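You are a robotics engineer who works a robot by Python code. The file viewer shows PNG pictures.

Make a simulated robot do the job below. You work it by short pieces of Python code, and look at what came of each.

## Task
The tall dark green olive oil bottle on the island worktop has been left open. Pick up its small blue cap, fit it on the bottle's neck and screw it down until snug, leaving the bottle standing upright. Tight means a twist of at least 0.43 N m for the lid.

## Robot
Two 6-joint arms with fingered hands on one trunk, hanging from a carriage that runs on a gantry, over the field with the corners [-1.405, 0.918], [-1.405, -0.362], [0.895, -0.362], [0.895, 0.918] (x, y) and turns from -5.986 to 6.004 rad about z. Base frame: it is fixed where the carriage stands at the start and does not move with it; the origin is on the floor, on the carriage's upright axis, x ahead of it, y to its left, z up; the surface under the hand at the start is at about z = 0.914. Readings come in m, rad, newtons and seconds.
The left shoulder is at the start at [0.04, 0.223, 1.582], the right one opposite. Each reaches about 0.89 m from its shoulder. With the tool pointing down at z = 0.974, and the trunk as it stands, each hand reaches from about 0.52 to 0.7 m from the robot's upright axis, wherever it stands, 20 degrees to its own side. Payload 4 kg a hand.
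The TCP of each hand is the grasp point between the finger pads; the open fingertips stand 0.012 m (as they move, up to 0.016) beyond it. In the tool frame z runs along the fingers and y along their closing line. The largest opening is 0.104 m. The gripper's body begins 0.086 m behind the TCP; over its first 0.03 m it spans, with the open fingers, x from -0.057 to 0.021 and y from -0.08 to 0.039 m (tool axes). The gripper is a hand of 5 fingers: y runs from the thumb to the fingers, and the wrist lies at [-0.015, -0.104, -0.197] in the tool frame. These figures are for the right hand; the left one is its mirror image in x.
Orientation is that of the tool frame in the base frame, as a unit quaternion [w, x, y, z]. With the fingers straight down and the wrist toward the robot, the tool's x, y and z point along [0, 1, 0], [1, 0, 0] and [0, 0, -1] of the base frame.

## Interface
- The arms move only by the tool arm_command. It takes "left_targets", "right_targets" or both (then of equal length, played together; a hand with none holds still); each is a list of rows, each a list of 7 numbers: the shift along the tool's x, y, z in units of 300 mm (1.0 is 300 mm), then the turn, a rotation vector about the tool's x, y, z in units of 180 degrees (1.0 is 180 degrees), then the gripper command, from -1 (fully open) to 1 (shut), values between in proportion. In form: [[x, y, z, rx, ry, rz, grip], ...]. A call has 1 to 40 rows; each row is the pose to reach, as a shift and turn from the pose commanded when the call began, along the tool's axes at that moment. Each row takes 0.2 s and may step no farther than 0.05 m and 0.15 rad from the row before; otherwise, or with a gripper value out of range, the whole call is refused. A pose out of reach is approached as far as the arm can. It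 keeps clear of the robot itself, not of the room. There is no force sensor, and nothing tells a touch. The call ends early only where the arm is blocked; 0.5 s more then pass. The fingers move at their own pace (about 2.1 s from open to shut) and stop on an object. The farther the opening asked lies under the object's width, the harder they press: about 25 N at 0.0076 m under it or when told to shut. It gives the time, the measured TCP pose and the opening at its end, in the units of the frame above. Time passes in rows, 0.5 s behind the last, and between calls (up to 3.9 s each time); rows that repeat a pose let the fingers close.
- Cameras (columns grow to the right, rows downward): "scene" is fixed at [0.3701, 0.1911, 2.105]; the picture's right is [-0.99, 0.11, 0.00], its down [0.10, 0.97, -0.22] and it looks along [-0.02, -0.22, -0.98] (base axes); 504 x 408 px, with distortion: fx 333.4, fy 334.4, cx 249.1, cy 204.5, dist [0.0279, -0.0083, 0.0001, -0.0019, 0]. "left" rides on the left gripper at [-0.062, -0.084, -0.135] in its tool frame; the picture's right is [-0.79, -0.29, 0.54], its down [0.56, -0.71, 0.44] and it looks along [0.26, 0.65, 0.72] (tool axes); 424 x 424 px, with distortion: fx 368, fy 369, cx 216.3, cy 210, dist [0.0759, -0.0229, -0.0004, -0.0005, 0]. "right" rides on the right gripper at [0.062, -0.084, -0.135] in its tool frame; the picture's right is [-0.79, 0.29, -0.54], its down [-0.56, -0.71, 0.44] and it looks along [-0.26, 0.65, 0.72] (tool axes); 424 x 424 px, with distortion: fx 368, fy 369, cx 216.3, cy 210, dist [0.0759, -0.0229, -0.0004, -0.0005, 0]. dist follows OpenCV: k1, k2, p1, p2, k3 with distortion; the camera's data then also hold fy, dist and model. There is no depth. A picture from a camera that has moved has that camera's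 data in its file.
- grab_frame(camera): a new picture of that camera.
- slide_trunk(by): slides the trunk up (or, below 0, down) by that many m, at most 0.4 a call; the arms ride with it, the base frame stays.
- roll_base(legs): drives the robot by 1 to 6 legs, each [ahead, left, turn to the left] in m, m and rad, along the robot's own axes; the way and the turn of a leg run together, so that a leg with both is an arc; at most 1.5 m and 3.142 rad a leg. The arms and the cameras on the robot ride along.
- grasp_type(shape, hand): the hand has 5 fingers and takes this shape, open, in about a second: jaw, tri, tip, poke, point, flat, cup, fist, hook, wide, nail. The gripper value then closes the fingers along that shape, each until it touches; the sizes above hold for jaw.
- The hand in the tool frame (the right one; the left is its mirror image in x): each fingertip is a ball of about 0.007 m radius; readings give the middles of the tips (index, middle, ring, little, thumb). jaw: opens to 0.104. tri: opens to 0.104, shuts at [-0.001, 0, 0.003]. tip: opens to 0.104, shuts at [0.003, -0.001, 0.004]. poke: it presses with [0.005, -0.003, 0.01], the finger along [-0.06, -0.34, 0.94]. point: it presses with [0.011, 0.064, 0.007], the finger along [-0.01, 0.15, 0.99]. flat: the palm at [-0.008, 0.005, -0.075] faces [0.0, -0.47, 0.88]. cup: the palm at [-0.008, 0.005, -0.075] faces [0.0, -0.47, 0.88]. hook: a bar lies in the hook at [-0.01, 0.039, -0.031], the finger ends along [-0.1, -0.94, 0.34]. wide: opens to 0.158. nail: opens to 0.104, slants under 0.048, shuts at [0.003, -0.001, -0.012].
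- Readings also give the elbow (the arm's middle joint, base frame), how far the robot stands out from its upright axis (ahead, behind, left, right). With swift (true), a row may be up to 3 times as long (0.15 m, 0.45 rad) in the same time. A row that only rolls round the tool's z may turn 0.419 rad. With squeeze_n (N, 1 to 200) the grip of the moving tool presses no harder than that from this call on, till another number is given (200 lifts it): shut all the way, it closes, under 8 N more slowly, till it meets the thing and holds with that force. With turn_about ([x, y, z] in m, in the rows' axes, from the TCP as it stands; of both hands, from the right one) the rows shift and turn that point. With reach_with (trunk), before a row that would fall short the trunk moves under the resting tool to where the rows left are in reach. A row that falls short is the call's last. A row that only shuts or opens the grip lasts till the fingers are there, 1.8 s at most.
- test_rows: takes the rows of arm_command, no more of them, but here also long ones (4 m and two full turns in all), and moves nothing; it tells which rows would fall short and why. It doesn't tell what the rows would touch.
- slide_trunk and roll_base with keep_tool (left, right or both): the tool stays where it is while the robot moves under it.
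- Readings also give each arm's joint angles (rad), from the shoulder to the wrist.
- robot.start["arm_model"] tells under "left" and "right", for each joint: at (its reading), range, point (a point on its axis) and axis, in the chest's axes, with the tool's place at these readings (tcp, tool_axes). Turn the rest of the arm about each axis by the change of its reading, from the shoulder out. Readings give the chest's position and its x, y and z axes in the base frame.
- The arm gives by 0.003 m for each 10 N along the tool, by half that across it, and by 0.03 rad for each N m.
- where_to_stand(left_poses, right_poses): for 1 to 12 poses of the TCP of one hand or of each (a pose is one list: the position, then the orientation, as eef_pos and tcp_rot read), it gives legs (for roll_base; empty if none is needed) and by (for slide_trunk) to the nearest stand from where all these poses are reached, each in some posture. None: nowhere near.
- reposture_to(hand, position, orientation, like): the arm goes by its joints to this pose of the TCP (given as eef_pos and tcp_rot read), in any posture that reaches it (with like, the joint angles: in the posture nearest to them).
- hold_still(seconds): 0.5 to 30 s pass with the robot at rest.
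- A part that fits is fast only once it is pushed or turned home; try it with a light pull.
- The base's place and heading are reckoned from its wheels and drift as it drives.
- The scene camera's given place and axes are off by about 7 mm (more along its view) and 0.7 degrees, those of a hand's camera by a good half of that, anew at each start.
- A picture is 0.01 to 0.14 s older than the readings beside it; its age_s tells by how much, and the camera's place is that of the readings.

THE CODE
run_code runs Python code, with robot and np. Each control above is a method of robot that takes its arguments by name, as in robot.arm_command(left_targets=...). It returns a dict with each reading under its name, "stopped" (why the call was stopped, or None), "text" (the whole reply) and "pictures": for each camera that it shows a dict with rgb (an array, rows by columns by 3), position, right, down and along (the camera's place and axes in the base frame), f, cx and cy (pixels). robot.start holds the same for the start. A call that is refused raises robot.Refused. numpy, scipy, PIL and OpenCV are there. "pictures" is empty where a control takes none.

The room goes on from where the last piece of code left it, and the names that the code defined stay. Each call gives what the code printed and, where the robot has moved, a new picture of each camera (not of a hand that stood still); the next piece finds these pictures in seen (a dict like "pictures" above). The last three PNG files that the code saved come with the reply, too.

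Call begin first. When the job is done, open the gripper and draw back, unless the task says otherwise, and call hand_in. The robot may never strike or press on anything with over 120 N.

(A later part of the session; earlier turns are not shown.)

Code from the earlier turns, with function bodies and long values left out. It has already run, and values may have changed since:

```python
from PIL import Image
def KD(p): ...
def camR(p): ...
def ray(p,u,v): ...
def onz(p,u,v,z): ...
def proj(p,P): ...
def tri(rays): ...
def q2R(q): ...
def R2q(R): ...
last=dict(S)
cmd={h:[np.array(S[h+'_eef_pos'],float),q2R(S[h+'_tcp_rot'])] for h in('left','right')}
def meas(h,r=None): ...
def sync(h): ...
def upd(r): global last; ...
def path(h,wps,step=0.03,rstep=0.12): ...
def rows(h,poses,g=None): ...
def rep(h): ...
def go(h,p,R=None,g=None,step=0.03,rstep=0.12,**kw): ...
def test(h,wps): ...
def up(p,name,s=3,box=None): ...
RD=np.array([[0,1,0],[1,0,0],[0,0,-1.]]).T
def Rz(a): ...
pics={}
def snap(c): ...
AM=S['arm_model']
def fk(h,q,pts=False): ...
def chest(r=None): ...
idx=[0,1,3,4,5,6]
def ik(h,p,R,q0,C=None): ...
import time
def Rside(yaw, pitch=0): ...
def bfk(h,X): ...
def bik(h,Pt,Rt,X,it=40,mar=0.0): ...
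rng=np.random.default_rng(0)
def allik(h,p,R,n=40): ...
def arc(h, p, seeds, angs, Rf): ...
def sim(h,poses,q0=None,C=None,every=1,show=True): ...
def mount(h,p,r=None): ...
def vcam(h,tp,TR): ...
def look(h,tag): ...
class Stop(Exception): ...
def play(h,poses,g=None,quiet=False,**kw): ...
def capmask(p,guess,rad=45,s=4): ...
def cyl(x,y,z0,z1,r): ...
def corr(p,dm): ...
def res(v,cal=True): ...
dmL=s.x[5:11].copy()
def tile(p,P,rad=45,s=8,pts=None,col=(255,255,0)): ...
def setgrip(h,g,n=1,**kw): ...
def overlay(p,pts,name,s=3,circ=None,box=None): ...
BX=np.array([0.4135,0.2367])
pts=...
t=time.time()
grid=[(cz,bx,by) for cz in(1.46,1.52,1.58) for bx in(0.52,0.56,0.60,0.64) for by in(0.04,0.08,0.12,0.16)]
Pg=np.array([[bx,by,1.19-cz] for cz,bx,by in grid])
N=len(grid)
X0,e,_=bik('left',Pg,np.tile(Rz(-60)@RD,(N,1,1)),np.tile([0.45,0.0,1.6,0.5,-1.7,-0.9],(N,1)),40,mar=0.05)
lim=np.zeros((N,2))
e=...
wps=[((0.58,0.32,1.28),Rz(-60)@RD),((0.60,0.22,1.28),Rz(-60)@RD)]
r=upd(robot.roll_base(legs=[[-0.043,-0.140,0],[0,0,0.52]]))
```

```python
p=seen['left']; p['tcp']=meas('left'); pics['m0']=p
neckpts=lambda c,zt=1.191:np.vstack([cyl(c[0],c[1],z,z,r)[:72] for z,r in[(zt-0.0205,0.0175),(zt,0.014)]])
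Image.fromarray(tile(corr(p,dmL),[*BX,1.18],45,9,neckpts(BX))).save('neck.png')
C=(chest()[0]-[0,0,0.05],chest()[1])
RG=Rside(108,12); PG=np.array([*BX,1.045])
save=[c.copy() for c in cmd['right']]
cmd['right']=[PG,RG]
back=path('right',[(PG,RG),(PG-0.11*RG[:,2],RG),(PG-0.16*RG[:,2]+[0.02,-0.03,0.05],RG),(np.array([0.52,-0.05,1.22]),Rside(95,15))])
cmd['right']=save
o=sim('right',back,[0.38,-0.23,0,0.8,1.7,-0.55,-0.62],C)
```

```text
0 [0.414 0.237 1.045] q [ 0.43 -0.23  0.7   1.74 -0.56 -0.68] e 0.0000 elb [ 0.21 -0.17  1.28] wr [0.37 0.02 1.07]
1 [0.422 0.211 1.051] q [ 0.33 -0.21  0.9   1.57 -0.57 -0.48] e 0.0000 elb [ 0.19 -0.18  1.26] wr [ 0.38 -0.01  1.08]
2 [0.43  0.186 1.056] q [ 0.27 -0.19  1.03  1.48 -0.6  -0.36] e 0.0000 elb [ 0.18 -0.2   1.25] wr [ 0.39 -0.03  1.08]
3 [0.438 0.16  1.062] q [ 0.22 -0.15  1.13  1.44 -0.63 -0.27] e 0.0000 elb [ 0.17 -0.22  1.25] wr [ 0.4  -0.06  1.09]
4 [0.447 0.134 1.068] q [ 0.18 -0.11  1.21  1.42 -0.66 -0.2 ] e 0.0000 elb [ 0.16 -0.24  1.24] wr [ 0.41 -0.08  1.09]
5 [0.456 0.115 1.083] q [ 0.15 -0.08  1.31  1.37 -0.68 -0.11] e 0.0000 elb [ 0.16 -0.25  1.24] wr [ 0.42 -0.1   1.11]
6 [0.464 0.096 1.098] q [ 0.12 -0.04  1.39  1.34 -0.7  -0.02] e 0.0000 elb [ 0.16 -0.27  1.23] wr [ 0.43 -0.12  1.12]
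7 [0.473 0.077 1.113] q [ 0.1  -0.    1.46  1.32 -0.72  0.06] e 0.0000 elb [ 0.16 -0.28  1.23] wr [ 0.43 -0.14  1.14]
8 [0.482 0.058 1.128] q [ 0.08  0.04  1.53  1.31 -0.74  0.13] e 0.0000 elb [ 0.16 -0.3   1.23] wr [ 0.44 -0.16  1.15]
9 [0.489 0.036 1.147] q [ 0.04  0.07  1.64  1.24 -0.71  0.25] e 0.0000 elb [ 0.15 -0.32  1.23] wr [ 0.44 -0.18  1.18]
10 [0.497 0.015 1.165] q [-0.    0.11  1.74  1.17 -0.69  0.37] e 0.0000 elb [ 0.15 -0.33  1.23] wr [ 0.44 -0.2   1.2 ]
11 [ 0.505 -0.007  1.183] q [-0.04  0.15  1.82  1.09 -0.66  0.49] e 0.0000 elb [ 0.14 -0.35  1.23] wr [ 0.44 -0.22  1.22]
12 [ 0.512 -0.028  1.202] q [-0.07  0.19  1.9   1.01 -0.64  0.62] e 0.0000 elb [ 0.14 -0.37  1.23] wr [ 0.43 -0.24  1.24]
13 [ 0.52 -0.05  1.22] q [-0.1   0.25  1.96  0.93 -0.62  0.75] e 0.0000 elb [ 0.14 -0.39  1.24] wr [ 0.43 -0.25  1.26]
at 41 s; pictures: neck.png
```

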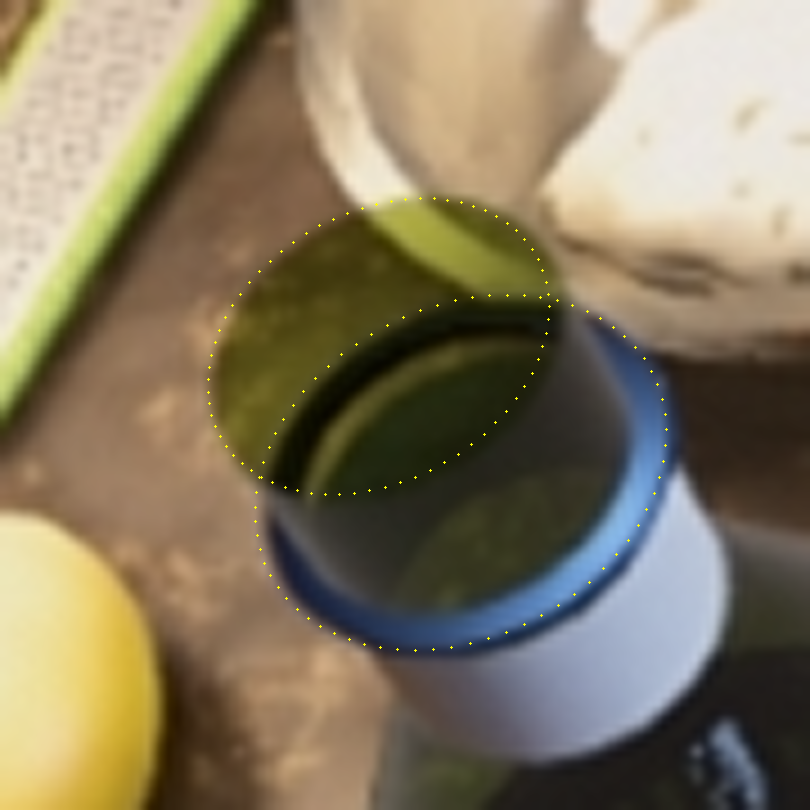

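```python
qa=np.array(last['right_joint angles']); qb=np.array([-0.1,0.25,0,1.96,0.93,-0.62,0.75])
c,CR=chest()
for s_ in np.linspace(0,1,6):
    tp,TR,P=fk('right',qa+(qb-qa)*s_,True); print((CR@tp+c).round(2),(CR@P[3]+c).round(2),(CR@P[5]+c).round(2))
tgt=(np.array([0.52,-0.05,1.27]),Rside(95,15))
r=upd(robot.reposture_to(hand='right',position=tgt[0].tolist(),orientation=[float(v) for v in R2q(tgt[1])],like=qb.tolist()))
cmd['right']=list(tgt); rep('right')
if not r['stopped']:
    r=upd(robot.slide_trunk(by=-0.05)); 
    for h in cmd: cmd[h][0]=cmd[h][0]+[0,0,-0.05]
    rep('right');rep('left');print(chest())
```

```text
[ 0.57 -0.24  1.42] [ 0.33 -0.55  1.74] [ 0.49 -0.3   1.62]
[ 0.58 -0.24  1.39] [ 0.31 -0.6   1.63] [ 0.5  -0.35  1.57]
[ 0.58 -0.23  1.35] [ 0.27 -0.6   1.52] [ 0.5  -0.37  1.5 ]
[ 0.57 -0.2   1.31] [ 0.23 -0.56  1.42] [ 0.49 -0.37  1.43]
[ 0.55 -0.14  1.28] [ 0.19 -0.49  1.34] [ 0.46 -0.33  1.36]
[ 0.52 -0.05  1.27] [ 0.14 -0.39  1.29] [ 0.43 -0.25  1.31]
right t 45.0 pos [ 0.5196 -0.0504  1.2703] err [-0.4 -0.4  0.3] rerr(deg,base) [ 0.11 -0.21 -0.06] open 0.1037 q [-0.098, 0.246, 0.0, 1.962, 0.934, -0.613, 0.745] elb [0.141, -0.3892, 1.2852] stopped None
right t 46.2 pos [ 0.52   -0.0485  1.2205] err [0.  1.5 0.5] rerr(deg,base) [ 0.11 -0.21 -0.06] open 0.1037 q [-0.098, 0.246, 0.0, 1.96, 0.935, -0.613, 0.745] elb [0.1452, -0.3874, 1.2376] stopped None
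left t 46.2 pos [0.3696 0.348  1.23  ] err [-0.2  1.  -0.4] rerr(deg,base) [0. 0. 0.] open 0.0263 q [0.634, 0.105, 0.0, 1.506, 0.656, -1.752, -0.841] elb [0.0619, 0.2163, 1.3159] stopped None
(array([-0.0422, -0.1408,  1.572 ]), array([[ 0.8677, -0.497 ,  0.0001],
       [ 0.497 ,  0.8677,  0.    ],
       [-0.0001,  0.    ,  1.    ]]))
at 46 s; pictures: scene, right, left
```

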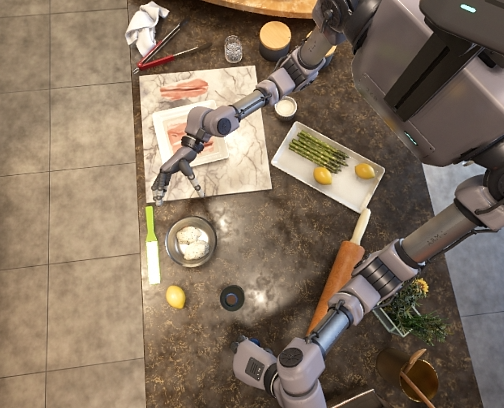

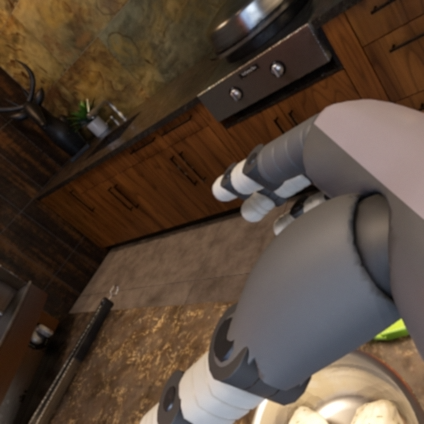

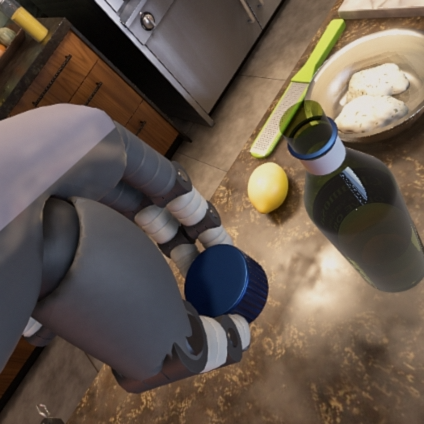

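```python
p=seen['left']; p['tcp']=meas('left'); pics['m1']=p
wps=[(PG-0.16*RG[:,2]+[0.02,-0.03,0.05],RG),(PG-0.10*RG[:,2]+[0,0,0.005],RG)]
test('right',wps+[(PG+0.006*RG[:,2],RG)])
play('right',path('right',wps,0.02,0.08))
p=look('right','r1')
body=lambda c:np.vstack([cyl(c[0],c[1],z,z,0.035)[:72] for z in(0.914,0.98,1.045,1.09)])
overlay(p,body(BX),'r1.png',3)
```

```text
right hand would fall short: row 9, 10 (row 9: the arm would meet the robot's body; short by 0.02 m and 0.0 rad; another posture of the arm reaches the last pose; with reach_with the robot looks for a place from which the rows are in reach)
right fingertips at the last pose, as now bent (base frame): [[0.465, 0.265, 1.054], [0.467, 0.262, 1.033], [0.47, 0.254, 1.013], [0.473, 0.232, 0.994], [0.355, 0.226, 1.043]]
right t 49.3 pos [0.4437 0.1438 1.0715] err [-0.0264  0.1274  0.7088] rerr(deg,base) [-0.08 -0.09 -0.05] open 0.1037 q [0.183, -0.133, 0.0, 1.216, 1.386, -0.653, -0.19] elb [0.1621, -0.2293, 1.2431] stopped None
at 49 s; pictures: scene, right, r1.png
```

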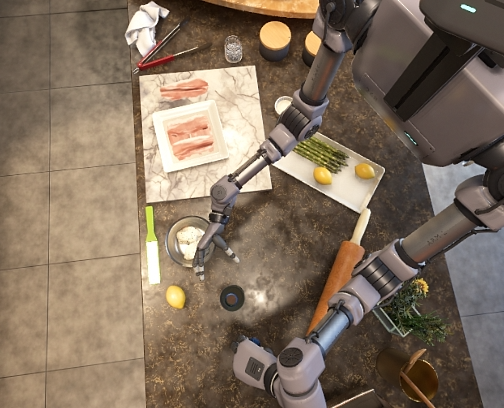

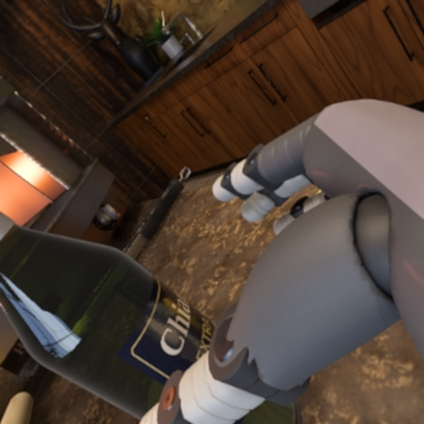

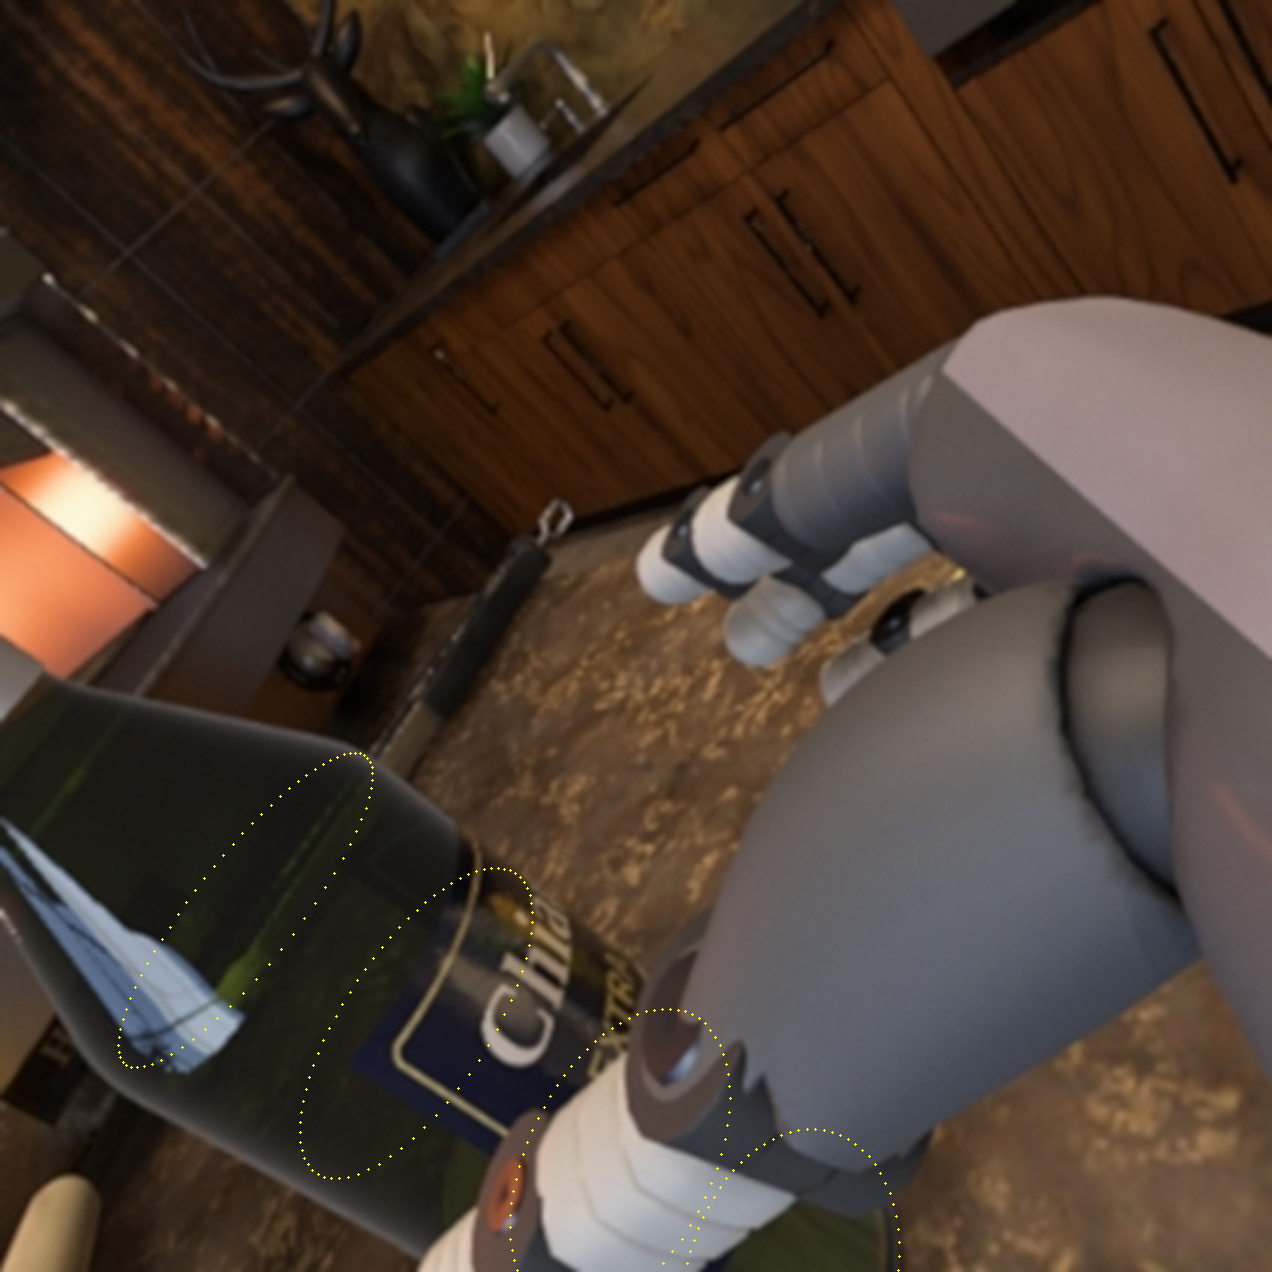

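```python
import re
def qpose(h,q):
    c,CR=chest(); tp,TR=fk(h,q); return CR@tp+c,CR@TR
def probe(h,j1,j4=None):
    q0=np.array(last[h+'_joint angles']); q1=q0.copy(); q1[0]=j1; q1[1]=-0.05
    if j4: q1[3]=j4
    q2=q1.copy(); q2[1]=-0.4
    qs=[q0+(q1-q0)*s for s in np.linspace(0,1,13)[1:]]+[q1+(q2-q1)*s for s in np.linspace(0,1,29)[1:]]
    t=robot.test_rows(**{h+'_targets':rows(h,[qpose(h,q) for q in qs])})['text']
    m=re.search(r'\(row (\d+): ([^;]*)',t)
    print(h,j1,j4,(round(qs[int(m.group(1))-1][1],3),m.group(2)) if m else 'ok')
for j1 in(0.2,0.35,0.5,0.65,0.8): probe('right',j1)
for j1 in(0.4,0.55,0.7,0.85): probe('left',j1)
```

```text
right 0.2 None (np.float64(-0.2), "the arm would meet the robot's body")
right 0.35 None (np.float64(-0.213), "the arm would meet the robot's body")
right 0.5 None (np.float64(-0.275), "the arm would meet the robot's body")
right 0.65 None (np.float64(-0.325), "the arm would meet the robot's body")
right 0.8 None (np.float64(-0.375), "the arm would meet the robot's body")
left 0.4 None (np.float64(-0.238), "the arm would meet the robot's body")
left 0.55 None (np.float64(-0.3), "the arm would meet the robot's body")
left 0.7 None (np.float64(-0.35), "the arm would meet the robot's body")
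left 0.85 None (np.float64(-0.4), "the arm would meet the robot's body")
at 49 s; pictures: scene
```

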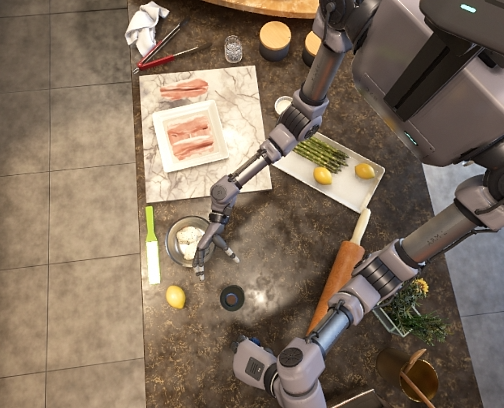

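```python
lim2=lambda X:-0.185-np.maximum(0,X[:,0]-0.3)*0.35
grid=[(cz,bx,by) for cz in(1.51,1.53,1.55,1.57) for bx in(0.585,0.60,0.615,0.63) for by in(0.06,0.08,0.10,0.12)]
Pg=np.array([[bx,by,1.19-cz] for cz,bx,by in grid]);N=len(grid)
X0,e,_=bik('left',Pg,np.tile(Rz(-70)@RD,(N,1,1)),np.tile([0.6,-0.1,1.4,0.5,-1.7,-0.9],(N,1)),40,mar=0.05)
lim=np.zeros((N,2))
for k,sg in enumerate((-1,1)):
    X=X0.copy(); alive=e<5e-4; lim[:,k]=np.where(alive,-70,np.nan)
    for a in range(5,100,5):
        X2,e2,_=bik('left',Pg,np.tile(Rz(-70+sg*a)@RD,(N,1,1)),X,10,mar=0.05)
        alive=alive&(e2<5e-4)&(np.abs(X2-X).max(1)<0.3)&(X2[:,1]>lim2(X2))&(X2[:,2]>0.5); X=X2; lim[alive,k]=-70+sg*a
best=[[] for _ in grid]
for yaw in(70,75,80,85):
  for pi in(0,5,10,15):
    R=Rside(yaw,pi); X=np.tile([0.18,-0.13,1.2,1.4,-0.65,-0.2],(N,1)); good=np.ones(N,bool); mg=np.full(N,9.)
    for d in(-0.1,-0.075,-0.05,-0.025,0.006):
        X,e,_=bik('right',Pg+[0,0,1.045-1.19]+d*R[:,2],np.tile(R,(N,1,1)),X,15,mar=0.05)
        good&=(e<5e-4)&(X[:,2]>0.5); mg=np.minimum(mg,X[:,1]-lim2(X))
    for i in np.where(good&(mg>0.005))[0]: best[i].append((yaw,pi,round(float(mg[i]),2),round(float(X[i,2]),2)))
for i in np.argsort(-(np.nan_to_num(lim[:,1]-lim[:,0]))):
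    if best[i] and lim[i,1]-lim[i,0]>=50: print(grid[i],lim[i],best[i][:6])
c,CR=chest(); print('now',CR.T@(np.array([*BX,0])-c),c)
```

```text
(1.53, 0.615, 0.1) [-120.  -40.] [(75, 5, 0.02, 0.54), (80, 10, 0.01, 0.71), (85, 10, 0.07, 0.5), (85, 15, 0.01, 0.76)]
(1.51, 0.63, 0.1) [-110.  -30.] [(75, 5, 0.01, 0.68), (85, 10, 0.07, 0.62), (85, 15, 0.01, 0.79)]
(1.55, 0.6, 0.08) [-125.  -50.] [(70, 5, 0.01, 0.63), (80, 10, 0.04, 0.71), (85, 15, 0.03, 0.77)]
(1.53, 0.615, 0.08) [-120.  -45.] [(75, 5, 0.04, 0.68), (80, 10, 0.03, 0.79), (85, 10, 0.09, 0.63), (85, 15, 0.03, 0.82)]
(1.51, 0.615, 0.08) [-120.  -45.] [(75, 0, 0.05, 0.71), (80, 0, 0.11, 0.56), (80, 5, 0.03, 0.82), (85, 5, 0.09, 0.69), (85, 10, 0.03, 0.86)]
(1.53, 0.63, 0.1) [-110.  -35.] [(85, 15, 0.06, 0.53)]
(1.53, 0.63, 0.08) [-110.  -40.] [(70, 5, 0.03, 0.52), (75, 10, 0.02, 0.73), (80, 10, 0.08, 0.58), (80, 15, 0.02, 0.79), (85, 15, 0.08, 0.64)]
(1.55, 0.6, 0.1) [-115.  -45.] [(80, 10, 0.02, 0.61), (85, 15, 0.02, 0.7)]
(1.57, 0.6, 0.08) [-120.  -50.] [(80, 15, 0.03, 0.64)]
(1.55, 0.615, 0.08) [-115.  -45.] [(75, 10, 0.03, 0.63), (80, 15, 0.02, 0.73), (85, 15, 0.08, 0.55)]
(1.51, 0.63, 0.08) [-110.  -40.] [(70, 0, 0.05, 0.57), (75, 5, 0.03, 0.77), (80, 5, 0.09, 0.64), (80, 10, 0.02, 0.84), (85, 10, 0.08, 0.7), (85, 15, 0.03, 0.85)]
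(1.55, 0.6, 0.06) [-125.  -60.] [(70, 5, 0.03, 0.73), (75, 5, 0.08, 0.64), (75, 10, 0.01, 0.86), (80, 10, 0.06, 0.77), (85, 10, 0.12, 0.61), (85, 15, 0.06, 0.82)]
(1.51, 0.615, 0.1) [-100.  -35.] [(75, 0, 0.03, 0.6), (80, 5, 0.02, 0.76), (85, 5, 0.08, 0.59), (85, 10, 0.01, 0.81)]
(1.51, 0.615, 0.06) [-120.  -55.] [(70, 0, 0.02, 0.85), (75, 0, 0.06, 0.78), (75, 5, 0.01, 0.95), (80, 0, 0.12, 0.66), (80, 5, 0.05, 0.87), (85, 5, 0.11, 0.75)]
(1.57, 0.615, 0.08) [-110.  -45.] [(75, 15, 0.01, 0.53)]
(1.57, 0.585, 0.06) [-130.  -65.] [(70, 5, 0.05, 0.55), (75, 10, 0.03, 0.78), (80, 10, 0.08, 0.66), (80, 15, 0.01, 0.86), (85, 15, 0.07, 0.75)]
(1.57, 0.585, 0.08) [-120.  -55.] [(80, 10, 0.06, 0.56), (85, 15, 0.05, 0.69)]
(1.53, 0.6, 0.12) [-95. -35.] [(80, 5, 0.01, 0.51)]
(1.51, 0.63, 0.06) [-110.  -50.] [(70, 0, 0.07, 0.69), (75, 0, 0.12, 0.57), (75, 5, 0.05, 0.83), (80, 5, 0.1, 0.72), (80, 10, 0.04, 0.88), (85, 10, 0.1, 0.76)]
(1.53, 0.615, 0.06) [-115.  -55.] [(70, 0, 0.08, 0.53), (70, 5, 0.02, 0.84), (75, 5, 0.06, 0.76), (80, 5, 0.12, 0.62), (80, 10, 0.05, 0.84), (85, 10, 0.11, 0.71)]
(1.57, 0.6, 0.06) [-120.  -60.] [(70, 10, 0.02, 0.69), (75, 10, 0.07, 0.57), (80, 15, 0.06, 0.72), (85, 15, 0.12, 0.51)]
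(1.55, 0.615, 0.06) [-115.  -55.] [(75, 10, 0.05, 0.72), (80, 10, 0.11, 0.55), (80, 15, 0.05, 0.79), (85, 15, 0.11, 0.65)]
(1.57, 0.585, 0.1) [-110.  -50.] [(85, 15, 0.02, 0.59)]
(1.53, 0.63, 0.06) [-110.  -50.] [(70, 5, 0.05, 0.66), (75, 5, 0.11, 0.5), (75, 10, 0.04, 0.8), (80, 10, 0.1, 0.67), (80, 15, 0.04, 0.84), (85, 15, 0.1, 0.71)]
(1.57, 0.615, 0.06) [-110.  -55.] [(75, 15, 0.04, 0.66)]
(1.55, 0.585, 0.12) [-95. -40.] [(85, 10, 0.01, 0.54)]
(1.53, 0.6, 0.06) [-115.  -60.] [(70, 0, 0.04, 0.75), (75, 0, 0.08, 0.67), (75, 5, 0.02, 0.89), (80, 5, 0.06, 0.81), (80, 10, 0.01, 0.95), (85, 5, 0.12, 0.66)]
(1.53, 0.6, 0.1) [-100.  -45.] [(80, 5, 0.03, 0.66), (85, 10, 0.02, 0.75)]
(1.53, 0.6, 0.08) [-105.  -50.] [(70, 0, 0.02, 0.66), (75, 0, 0.07, 0.56), (80, 5, 0.05, 0.75), (85, 5, 0.11, 0.58), (85, 10, 0.04, 0.81)]
(1.51, 0.6, 0.12) [-90. -35.] [(80, 0, 0.02, 0.57), (85, 5, 0.01, 0.72)]
(1.55, 0.63, 0.06) [-105.  -50.] [(70, 10, 0.04, 0.61), (75, 15, 0.03, 0.75), (80, 15, 0.09, 0.6)]
(1.55, 0.585, 0.1) [-100.  -50.] [(85, 10, 0.04, 0.67)]
(1.53, 0.585, 0.12) [-90. -40.] [(85, 5, 0.02, 0.62)]
(1.51, 0.6, 0.1) [-90. -40.] [(80, 0, 0.03, 0.7), (85, 5, 0.02, 0.79)]
now [ 0.5829  0.101  -1.5719] [-0.0421 -0.1408  1.5719]
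at 49 s; pictures: none, as the robot has not moved
```

```python
RG=Rside(110,10)
go('right',cmd['right'][0]+[0.025,-0.01,0.027],RG,step=0.015)
go('left',cmd['left'][0]+[0.02,0,0.035],step=0.015)
def rel(h):
    c,CR=chest(); return CR.T@(cmd[h][0]-c),CR.T@cmd[h][1]
rl={h:rel(h) for h in cmd}
r=upd(robot.roll_base(legs=[[-0.022,0.016,0]]));print(r['stopped'])
r=upd(robot.slide_trunk(by=-0.027));print(r['stopped'])
c,CR=chest()
for h in cmd: cmd[h]=[c+CR@rl[h][0],CR@rl[h][1]]; rep(h)
print('now',CR.T@(np.array([*BX,0])-c),c)
wps=[(PG-0.09*RG[:,2],RG),(PG+0.006*RG[:,2],RG)]
test('right',wps); sim('right',path('right',wps))
p=look('left','m2'); Image.fromarray(tile(corr(p,dmL),[*BX,1.18],45,9,neckpts(BX))).save('neck.png')
```

```text
right t 50.3 pos [0.4694 0.1362 1.0988] err [0.6736 2.5274 1.0088] rerr(deg,base) [-0.08  0.04 -0.18] open 0.1037 q [0.227, -0.082, 0.0, 1.237, 1.396, -0.71, -0.103] elb [0.1837, -0.2387, 1.2446] stopped None
left t 51.4 pos [0.3898 0.3465 1.2658] err [-0.  -0.5  0.4] rerr(deg,base) [0. 0. 0.] open 0.0262 q [0.724, 0.073, 0.0, 1.468, 0.63, -1.798, -0.815] elb [0.0876, 0.2177, 1.3331] stopped None
None
None
left t 53.5 pos [0.3614 0.349  1.2395] err [-1.7811 -0.4239  0.5463] rerr(deg,base) [-0.01  0.01  0.  ] open 0.0262 q [0.723, 0.073, 0.0, 1.47, 0.63, -1.796, -0.815] elb [0.0571, 0.2216, 1.309] stopped None
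right t 53.5 pos [0.4422 0.1375 1.0731] err [0.0719 1.382  1.7723] rerr(deg,base) [-0.1   0.08  0.18] open 0.1037 q [0.23, -0.08, 0.0, 1.23, 1.403, -0.717, -0.11] elb [0.1563, -0.2362, 1.2168] stopped None
now [ 0.6049  0.0858 -1.5454] [-0.0689 -0.1384  1.5453]
every row is in reach
right fingertips at the last pose, as now bent (base frame): [[0.463, 0.268, 1.055], [0.465, 0.266, 1.034], [0.468, 0.259, 1.015], [0.472, 0.237, 0.994], [0.355, 0.225, 1.045]]
0 [0.444 0.153 1.061] q [ 0.29 -0.09  1.11  1.47 -0.7  -0.21] e 0.0000 elb [ 0.17 -0.22  1.23] wr [ 0.41 -0.07  1.08]
1 [0.436 0.176 1.056] q [ 0.32 -0.13  1.04  1.49 -0.67 -0.27] e 0.0000 elb [ 0.17 -0.21  1.23] wr [ 0.41 -0.05  1.08]
2 [0.428 0.198 1.052] q [ 0.36 -0.16  0.95  1.52 -0.65 -0.34] e 0.0000 elb [ 0.18 -0.19  1.24] wr [ 0.4  -0.02  1.07]
3 [0.42  0.22  1.048] q [ 0.41 -0.19  0.84  1.58 -0.62 -0.44] e 0.0000 elb [ 0.19 -0.18  1.25] wr [ 0.39 -0.    1.07]
4 [0.411 0.242 1.044] q [ 0.49 -0.2   0.68  1.71 -0.61 -0.59] e 0.0000 elb [ 0.2  -0.16  1.26] wr [0.38 0.02 1.06]
at 53 s; pictures: scene, right, left, neck.png
```

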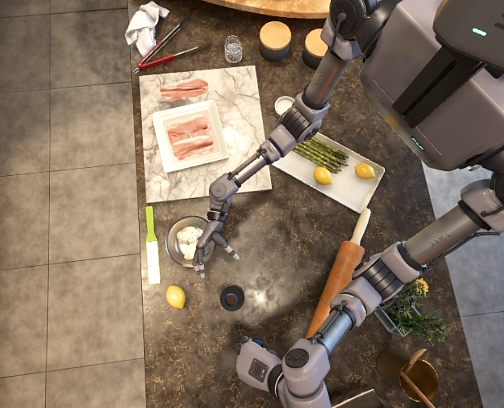

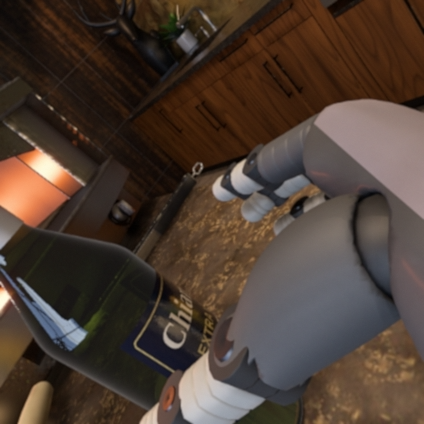

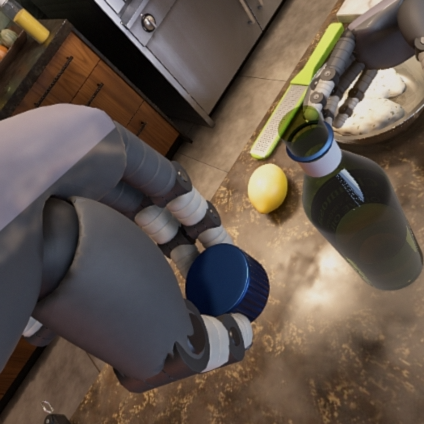

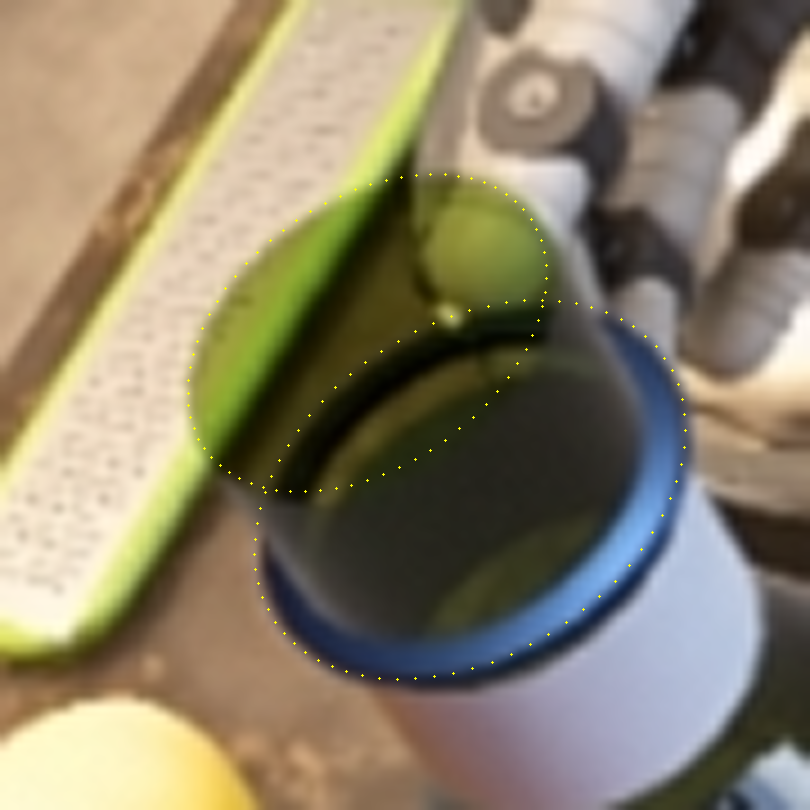

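```python
PG=np.array([0.412,0.2355,1.045])
play('right',path('right',[(PG-0.09*RG[:,2],RG),(PG-0.045*RG[:,2],RG)],0.012))
look('right','r2')
play('right',path('right',[(PG+0.005*RG[:,2],RG)],0.01))
p=look('right','r3'); tp,TR=meas('right'); F=np.array(last['right_fingertips'])@TR.T+tp
overlay(p,body(PG),'r3.png',2,F)
p=look('left','m3'); overlay(corr(p,dmL),body(BX),'m3.png',4,F,(220,40,424,330))
up(snap('scene'),'s.png',8,(180,240,290,340))
```

```text
right t 55.1 pos [0.4261 0.1975 1.0539] err [-1.0571  3.6437  1.0858] rerr(deg,base) [-0.1   0.07  0.17] open 0.1037 q [0.353, -0.161, 0.0, 0.969, 1.501, -0.651, -0.321] elb [0.1766, -0.194, 1.2387] stopped None
right t 56.5 pos [0.409  0.2428 1.0459] err [-1.3159  2.6729  1.7682] rerr(deg,base) [-0.1   0.07  0.17] open 0.1037 q [0.473, -0.211, 0.0, 0.714, 1.67, -0.604, -0.555] elb [0.196, -0.1602, 1.2583] stopped None
at 56 s; pictures: scene, right, r3.png, m3.png, s.png
```

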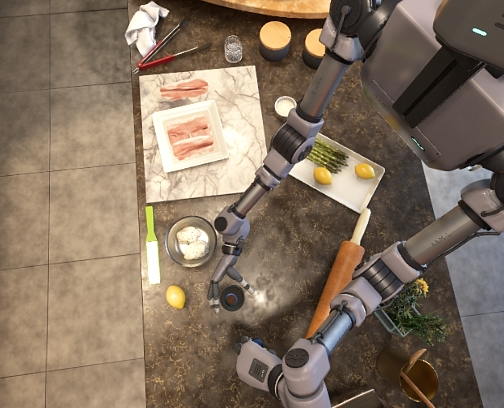

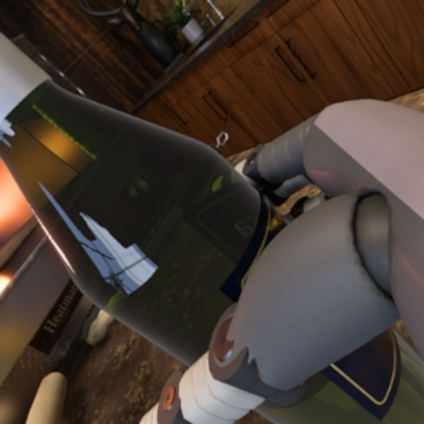

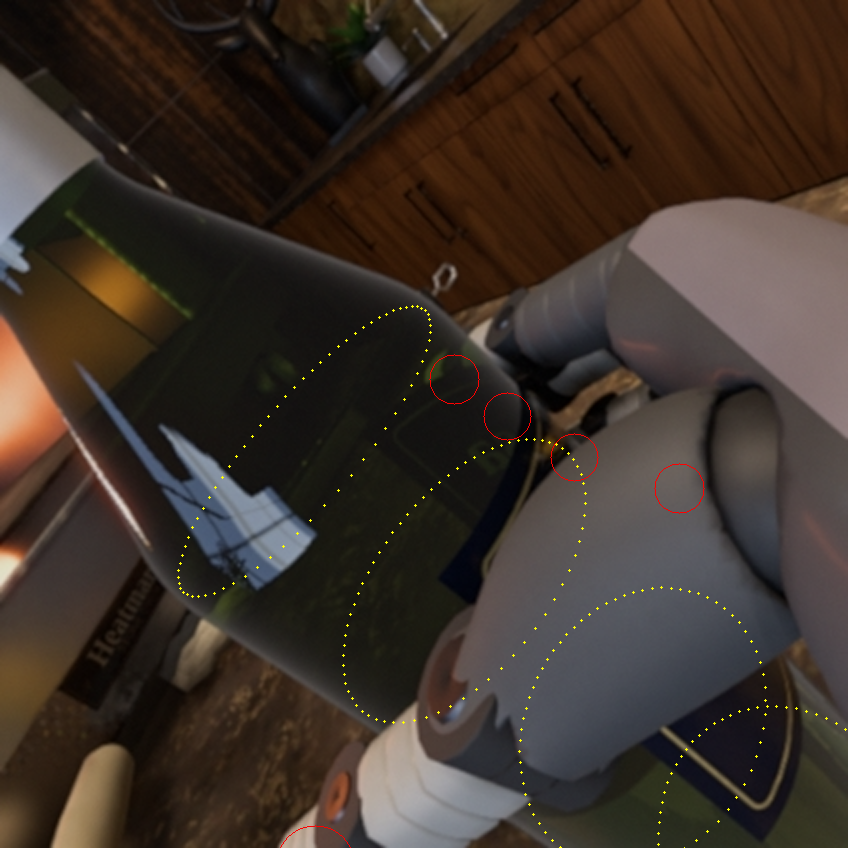

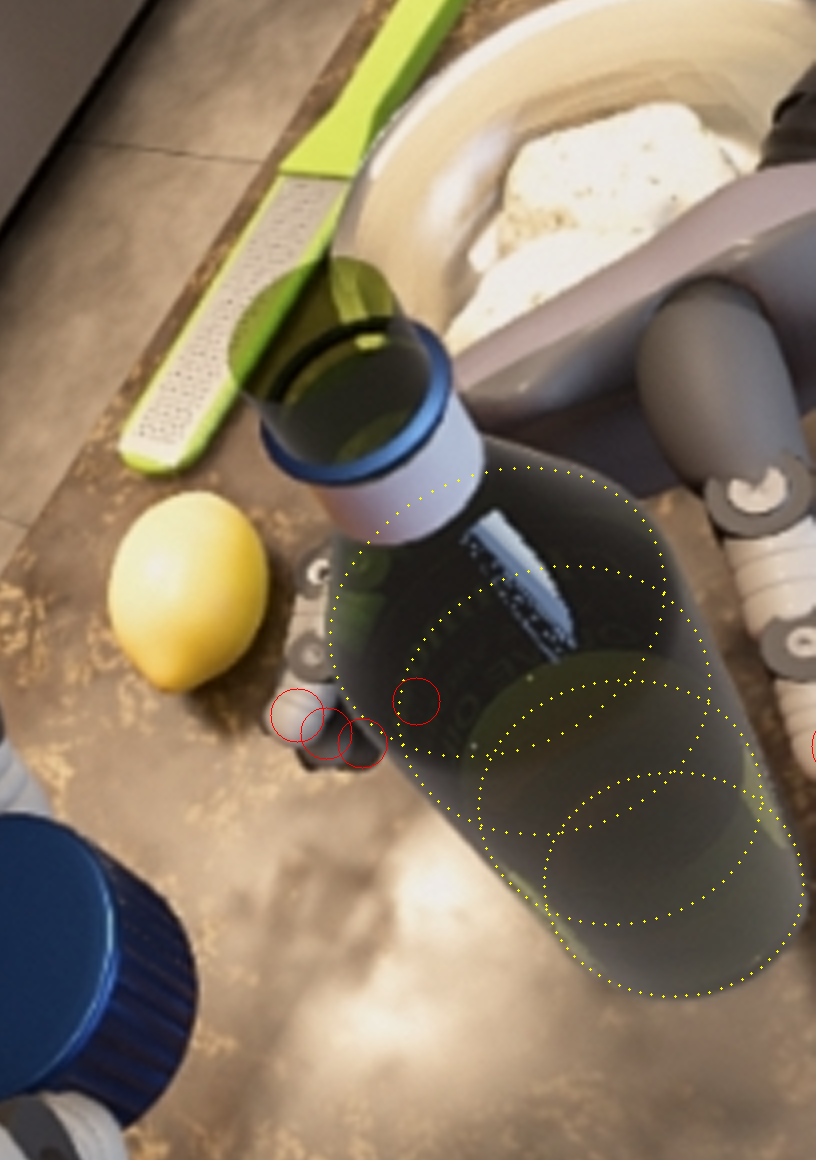

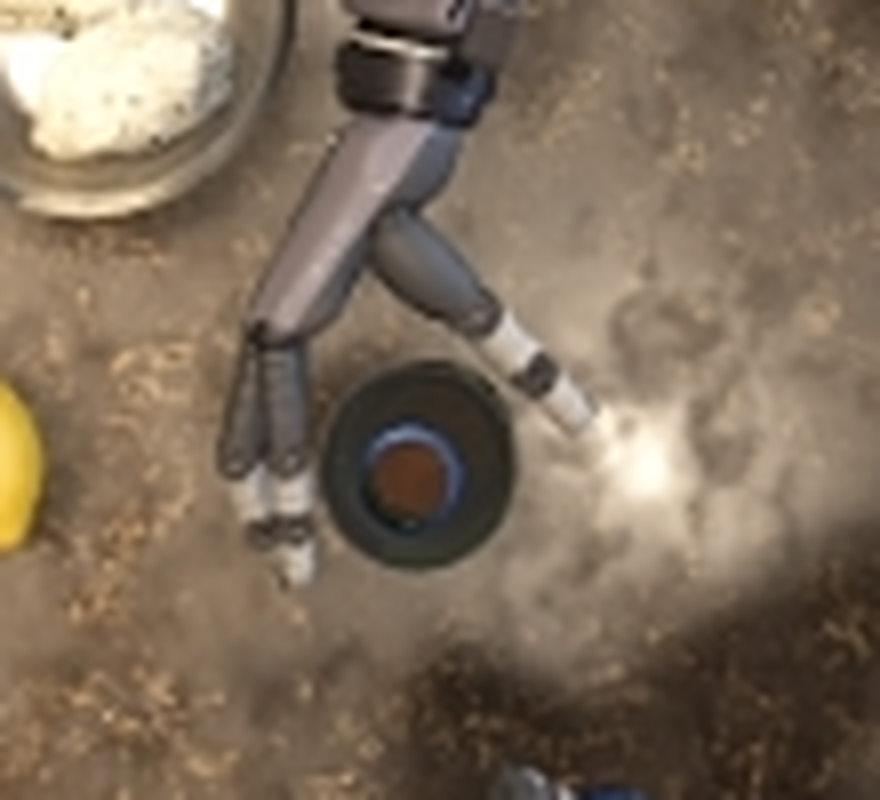

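```python
go('right',cmd['right'][0]+0.002*RG[:,1]-0.002*RG[:,2])
setgrip('right',-0.75,2,squeeze_n=6)
up(snap('scene'),'s0.png',8,(180,240,290,340))
setgrip('right',1.0,4,squeeze_n=6); rep('right')
p=look('left','m4')
Image.fromarray(np.hstack([tile(corr(pics[t],dmL),[*BX,1.18],45,9,neckpts(BX)) for t in('m3','m4')])).save('neck.png')
up(snap('scene'),'s.png',8,(180,240,290,340))
```

```text
right t 57.2 pos [0.4122 0.2394 1.0445] err [-0.6689  0.4397  0.0209] rerr(deg,base) [-0.16  0.11  0.1 ] open 0.1037 q [0.482, -0.204, 0.0, 0.7, 1.681, -0.607, -0.562] elb [0.2013, -0.1615, 1.2607] stopped None
right g -0.75 open 0.0934 [[0.01, 0.0536, 0.0049], [-0.0103, 0.0537, 0.0046], [-0.0308, 0.0523, 0.0009], [-0.0537, 0.0469, -0.0138], [-0.0004, -0.0525, 0.0032]]
right g 1.0 open 0.0748 [[0.0099, 0.0499, 0.0048], [-0.0092, 0.0408, 0.0048], [-0.0305, 0.042, -0.0001], [-0.0519, 0.041, -0.0112], [0.0013, -0.0405, 0.0024]]
right t 60.3 pos [0.4118 0.2394 1.0445] err [-1.0689  0.4397  0.0209] rerr(deg,base) [-0.1   0.07  0.17] open 0.0748 q [0.48, -0.204, 0.0, 0.703, 1.679, -0.607, -0.562] elb [0.1999, -0.1607, 1.2589] stopped None
at 60 s; pictures: scene, right, s0.png, neck.png, s.png
```

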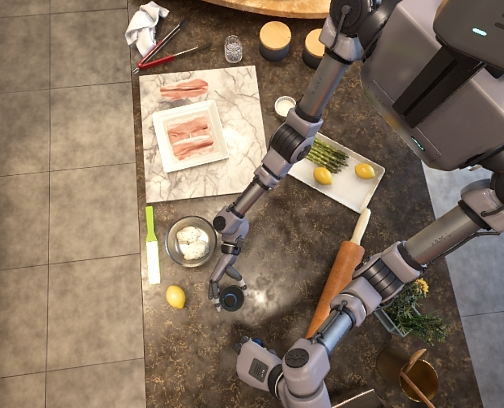

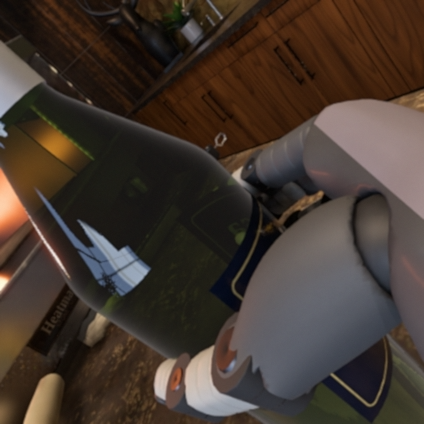

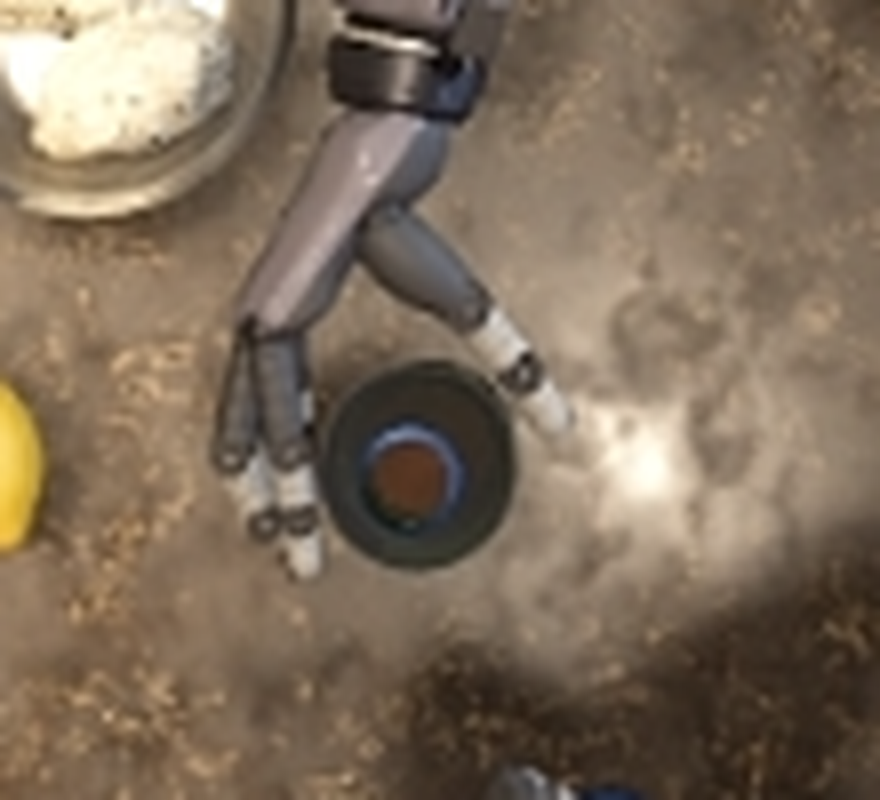

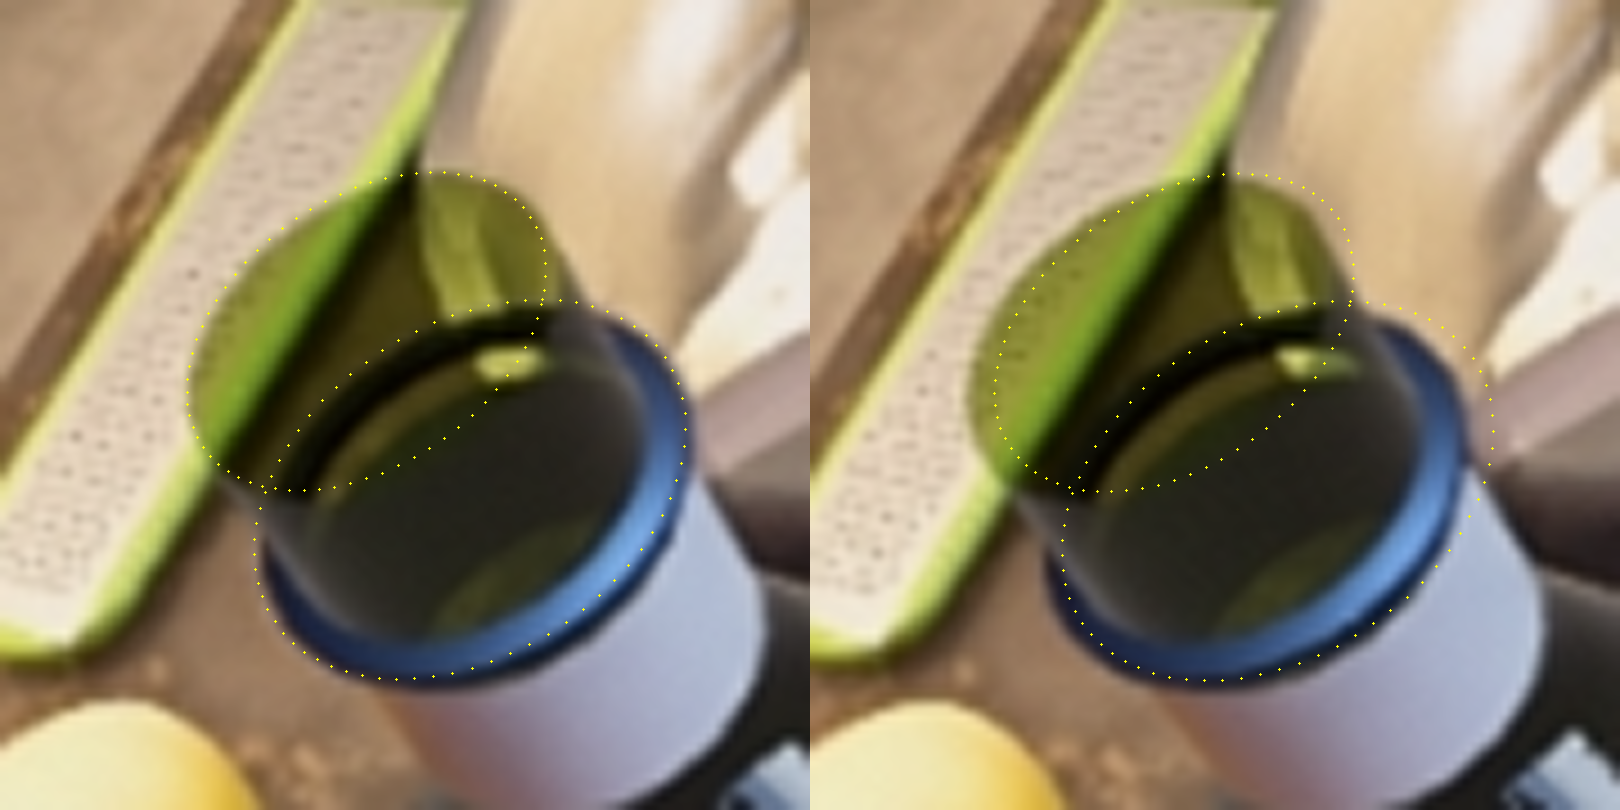

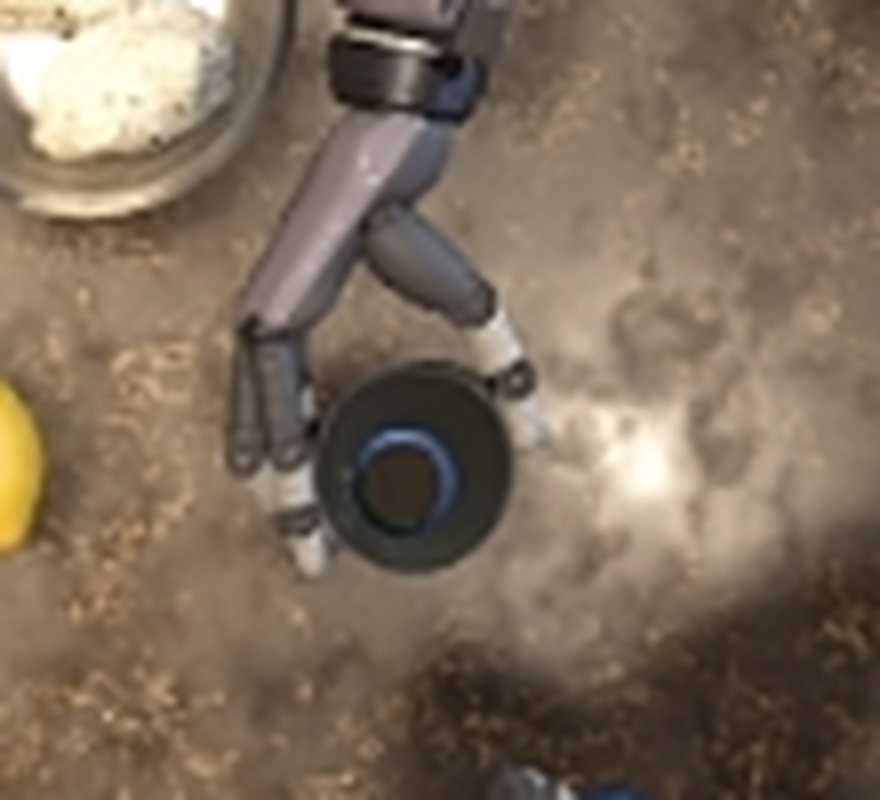

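```python
setgrip('right',1.0,3,squeeze_n=15)
setgrip('right',1.0,3,squeeze_n=200); rep('right')
p=look('left','m5')
Image.fromarray(np.vstack([np.hstack([tile(corr(pics[t],dmL),[*BX,1.18],45,7,neckpts(BX)) for t in('m3','m4','m5')]),np.hstack([tile(corr(pics[t],dmL),[*BX,0.914],45,7,body(BX)[:72]) for t in('m3','m4','m5')])])).save('neck.png')
up(snap('scene'),'s.png',8,(180,240,290,340))
```

```text
right g 1.0 open 0.0718 [[0.0096, 0.0446, 0.0067], [-0.0092, 0.0408, 0.0048], [-0.0301, 0.0416, 0.0], [-0.0519, 0.041, -0.0112], [0.0012, -0.0392, 0.0028]]
right g 1.0 open 0.067 [[0.0087, 0.0434, 0.0059], [-0.0092, 0.0408, 0.0048], [-0.0286, 0.0404, 0.0002], [-0.0513, 0.0392, -0.0125], [0.0008, -0.0382, 0.0024]]
right t 62.0 pos [0.4122 0.2394 1.0446] err [-0.6689  0.4397  0.1209] rerr(deg,base) [-0.23 -0.12  0.23] open 0.067 q [0.48, -0.204, 0.0, 0.703, 1.677, -0.607, -0.562] elb [0.2012, -0.1619, 1.2644] stopped None
at 62 s; pictures: scene, right, neck.png, s.png
```

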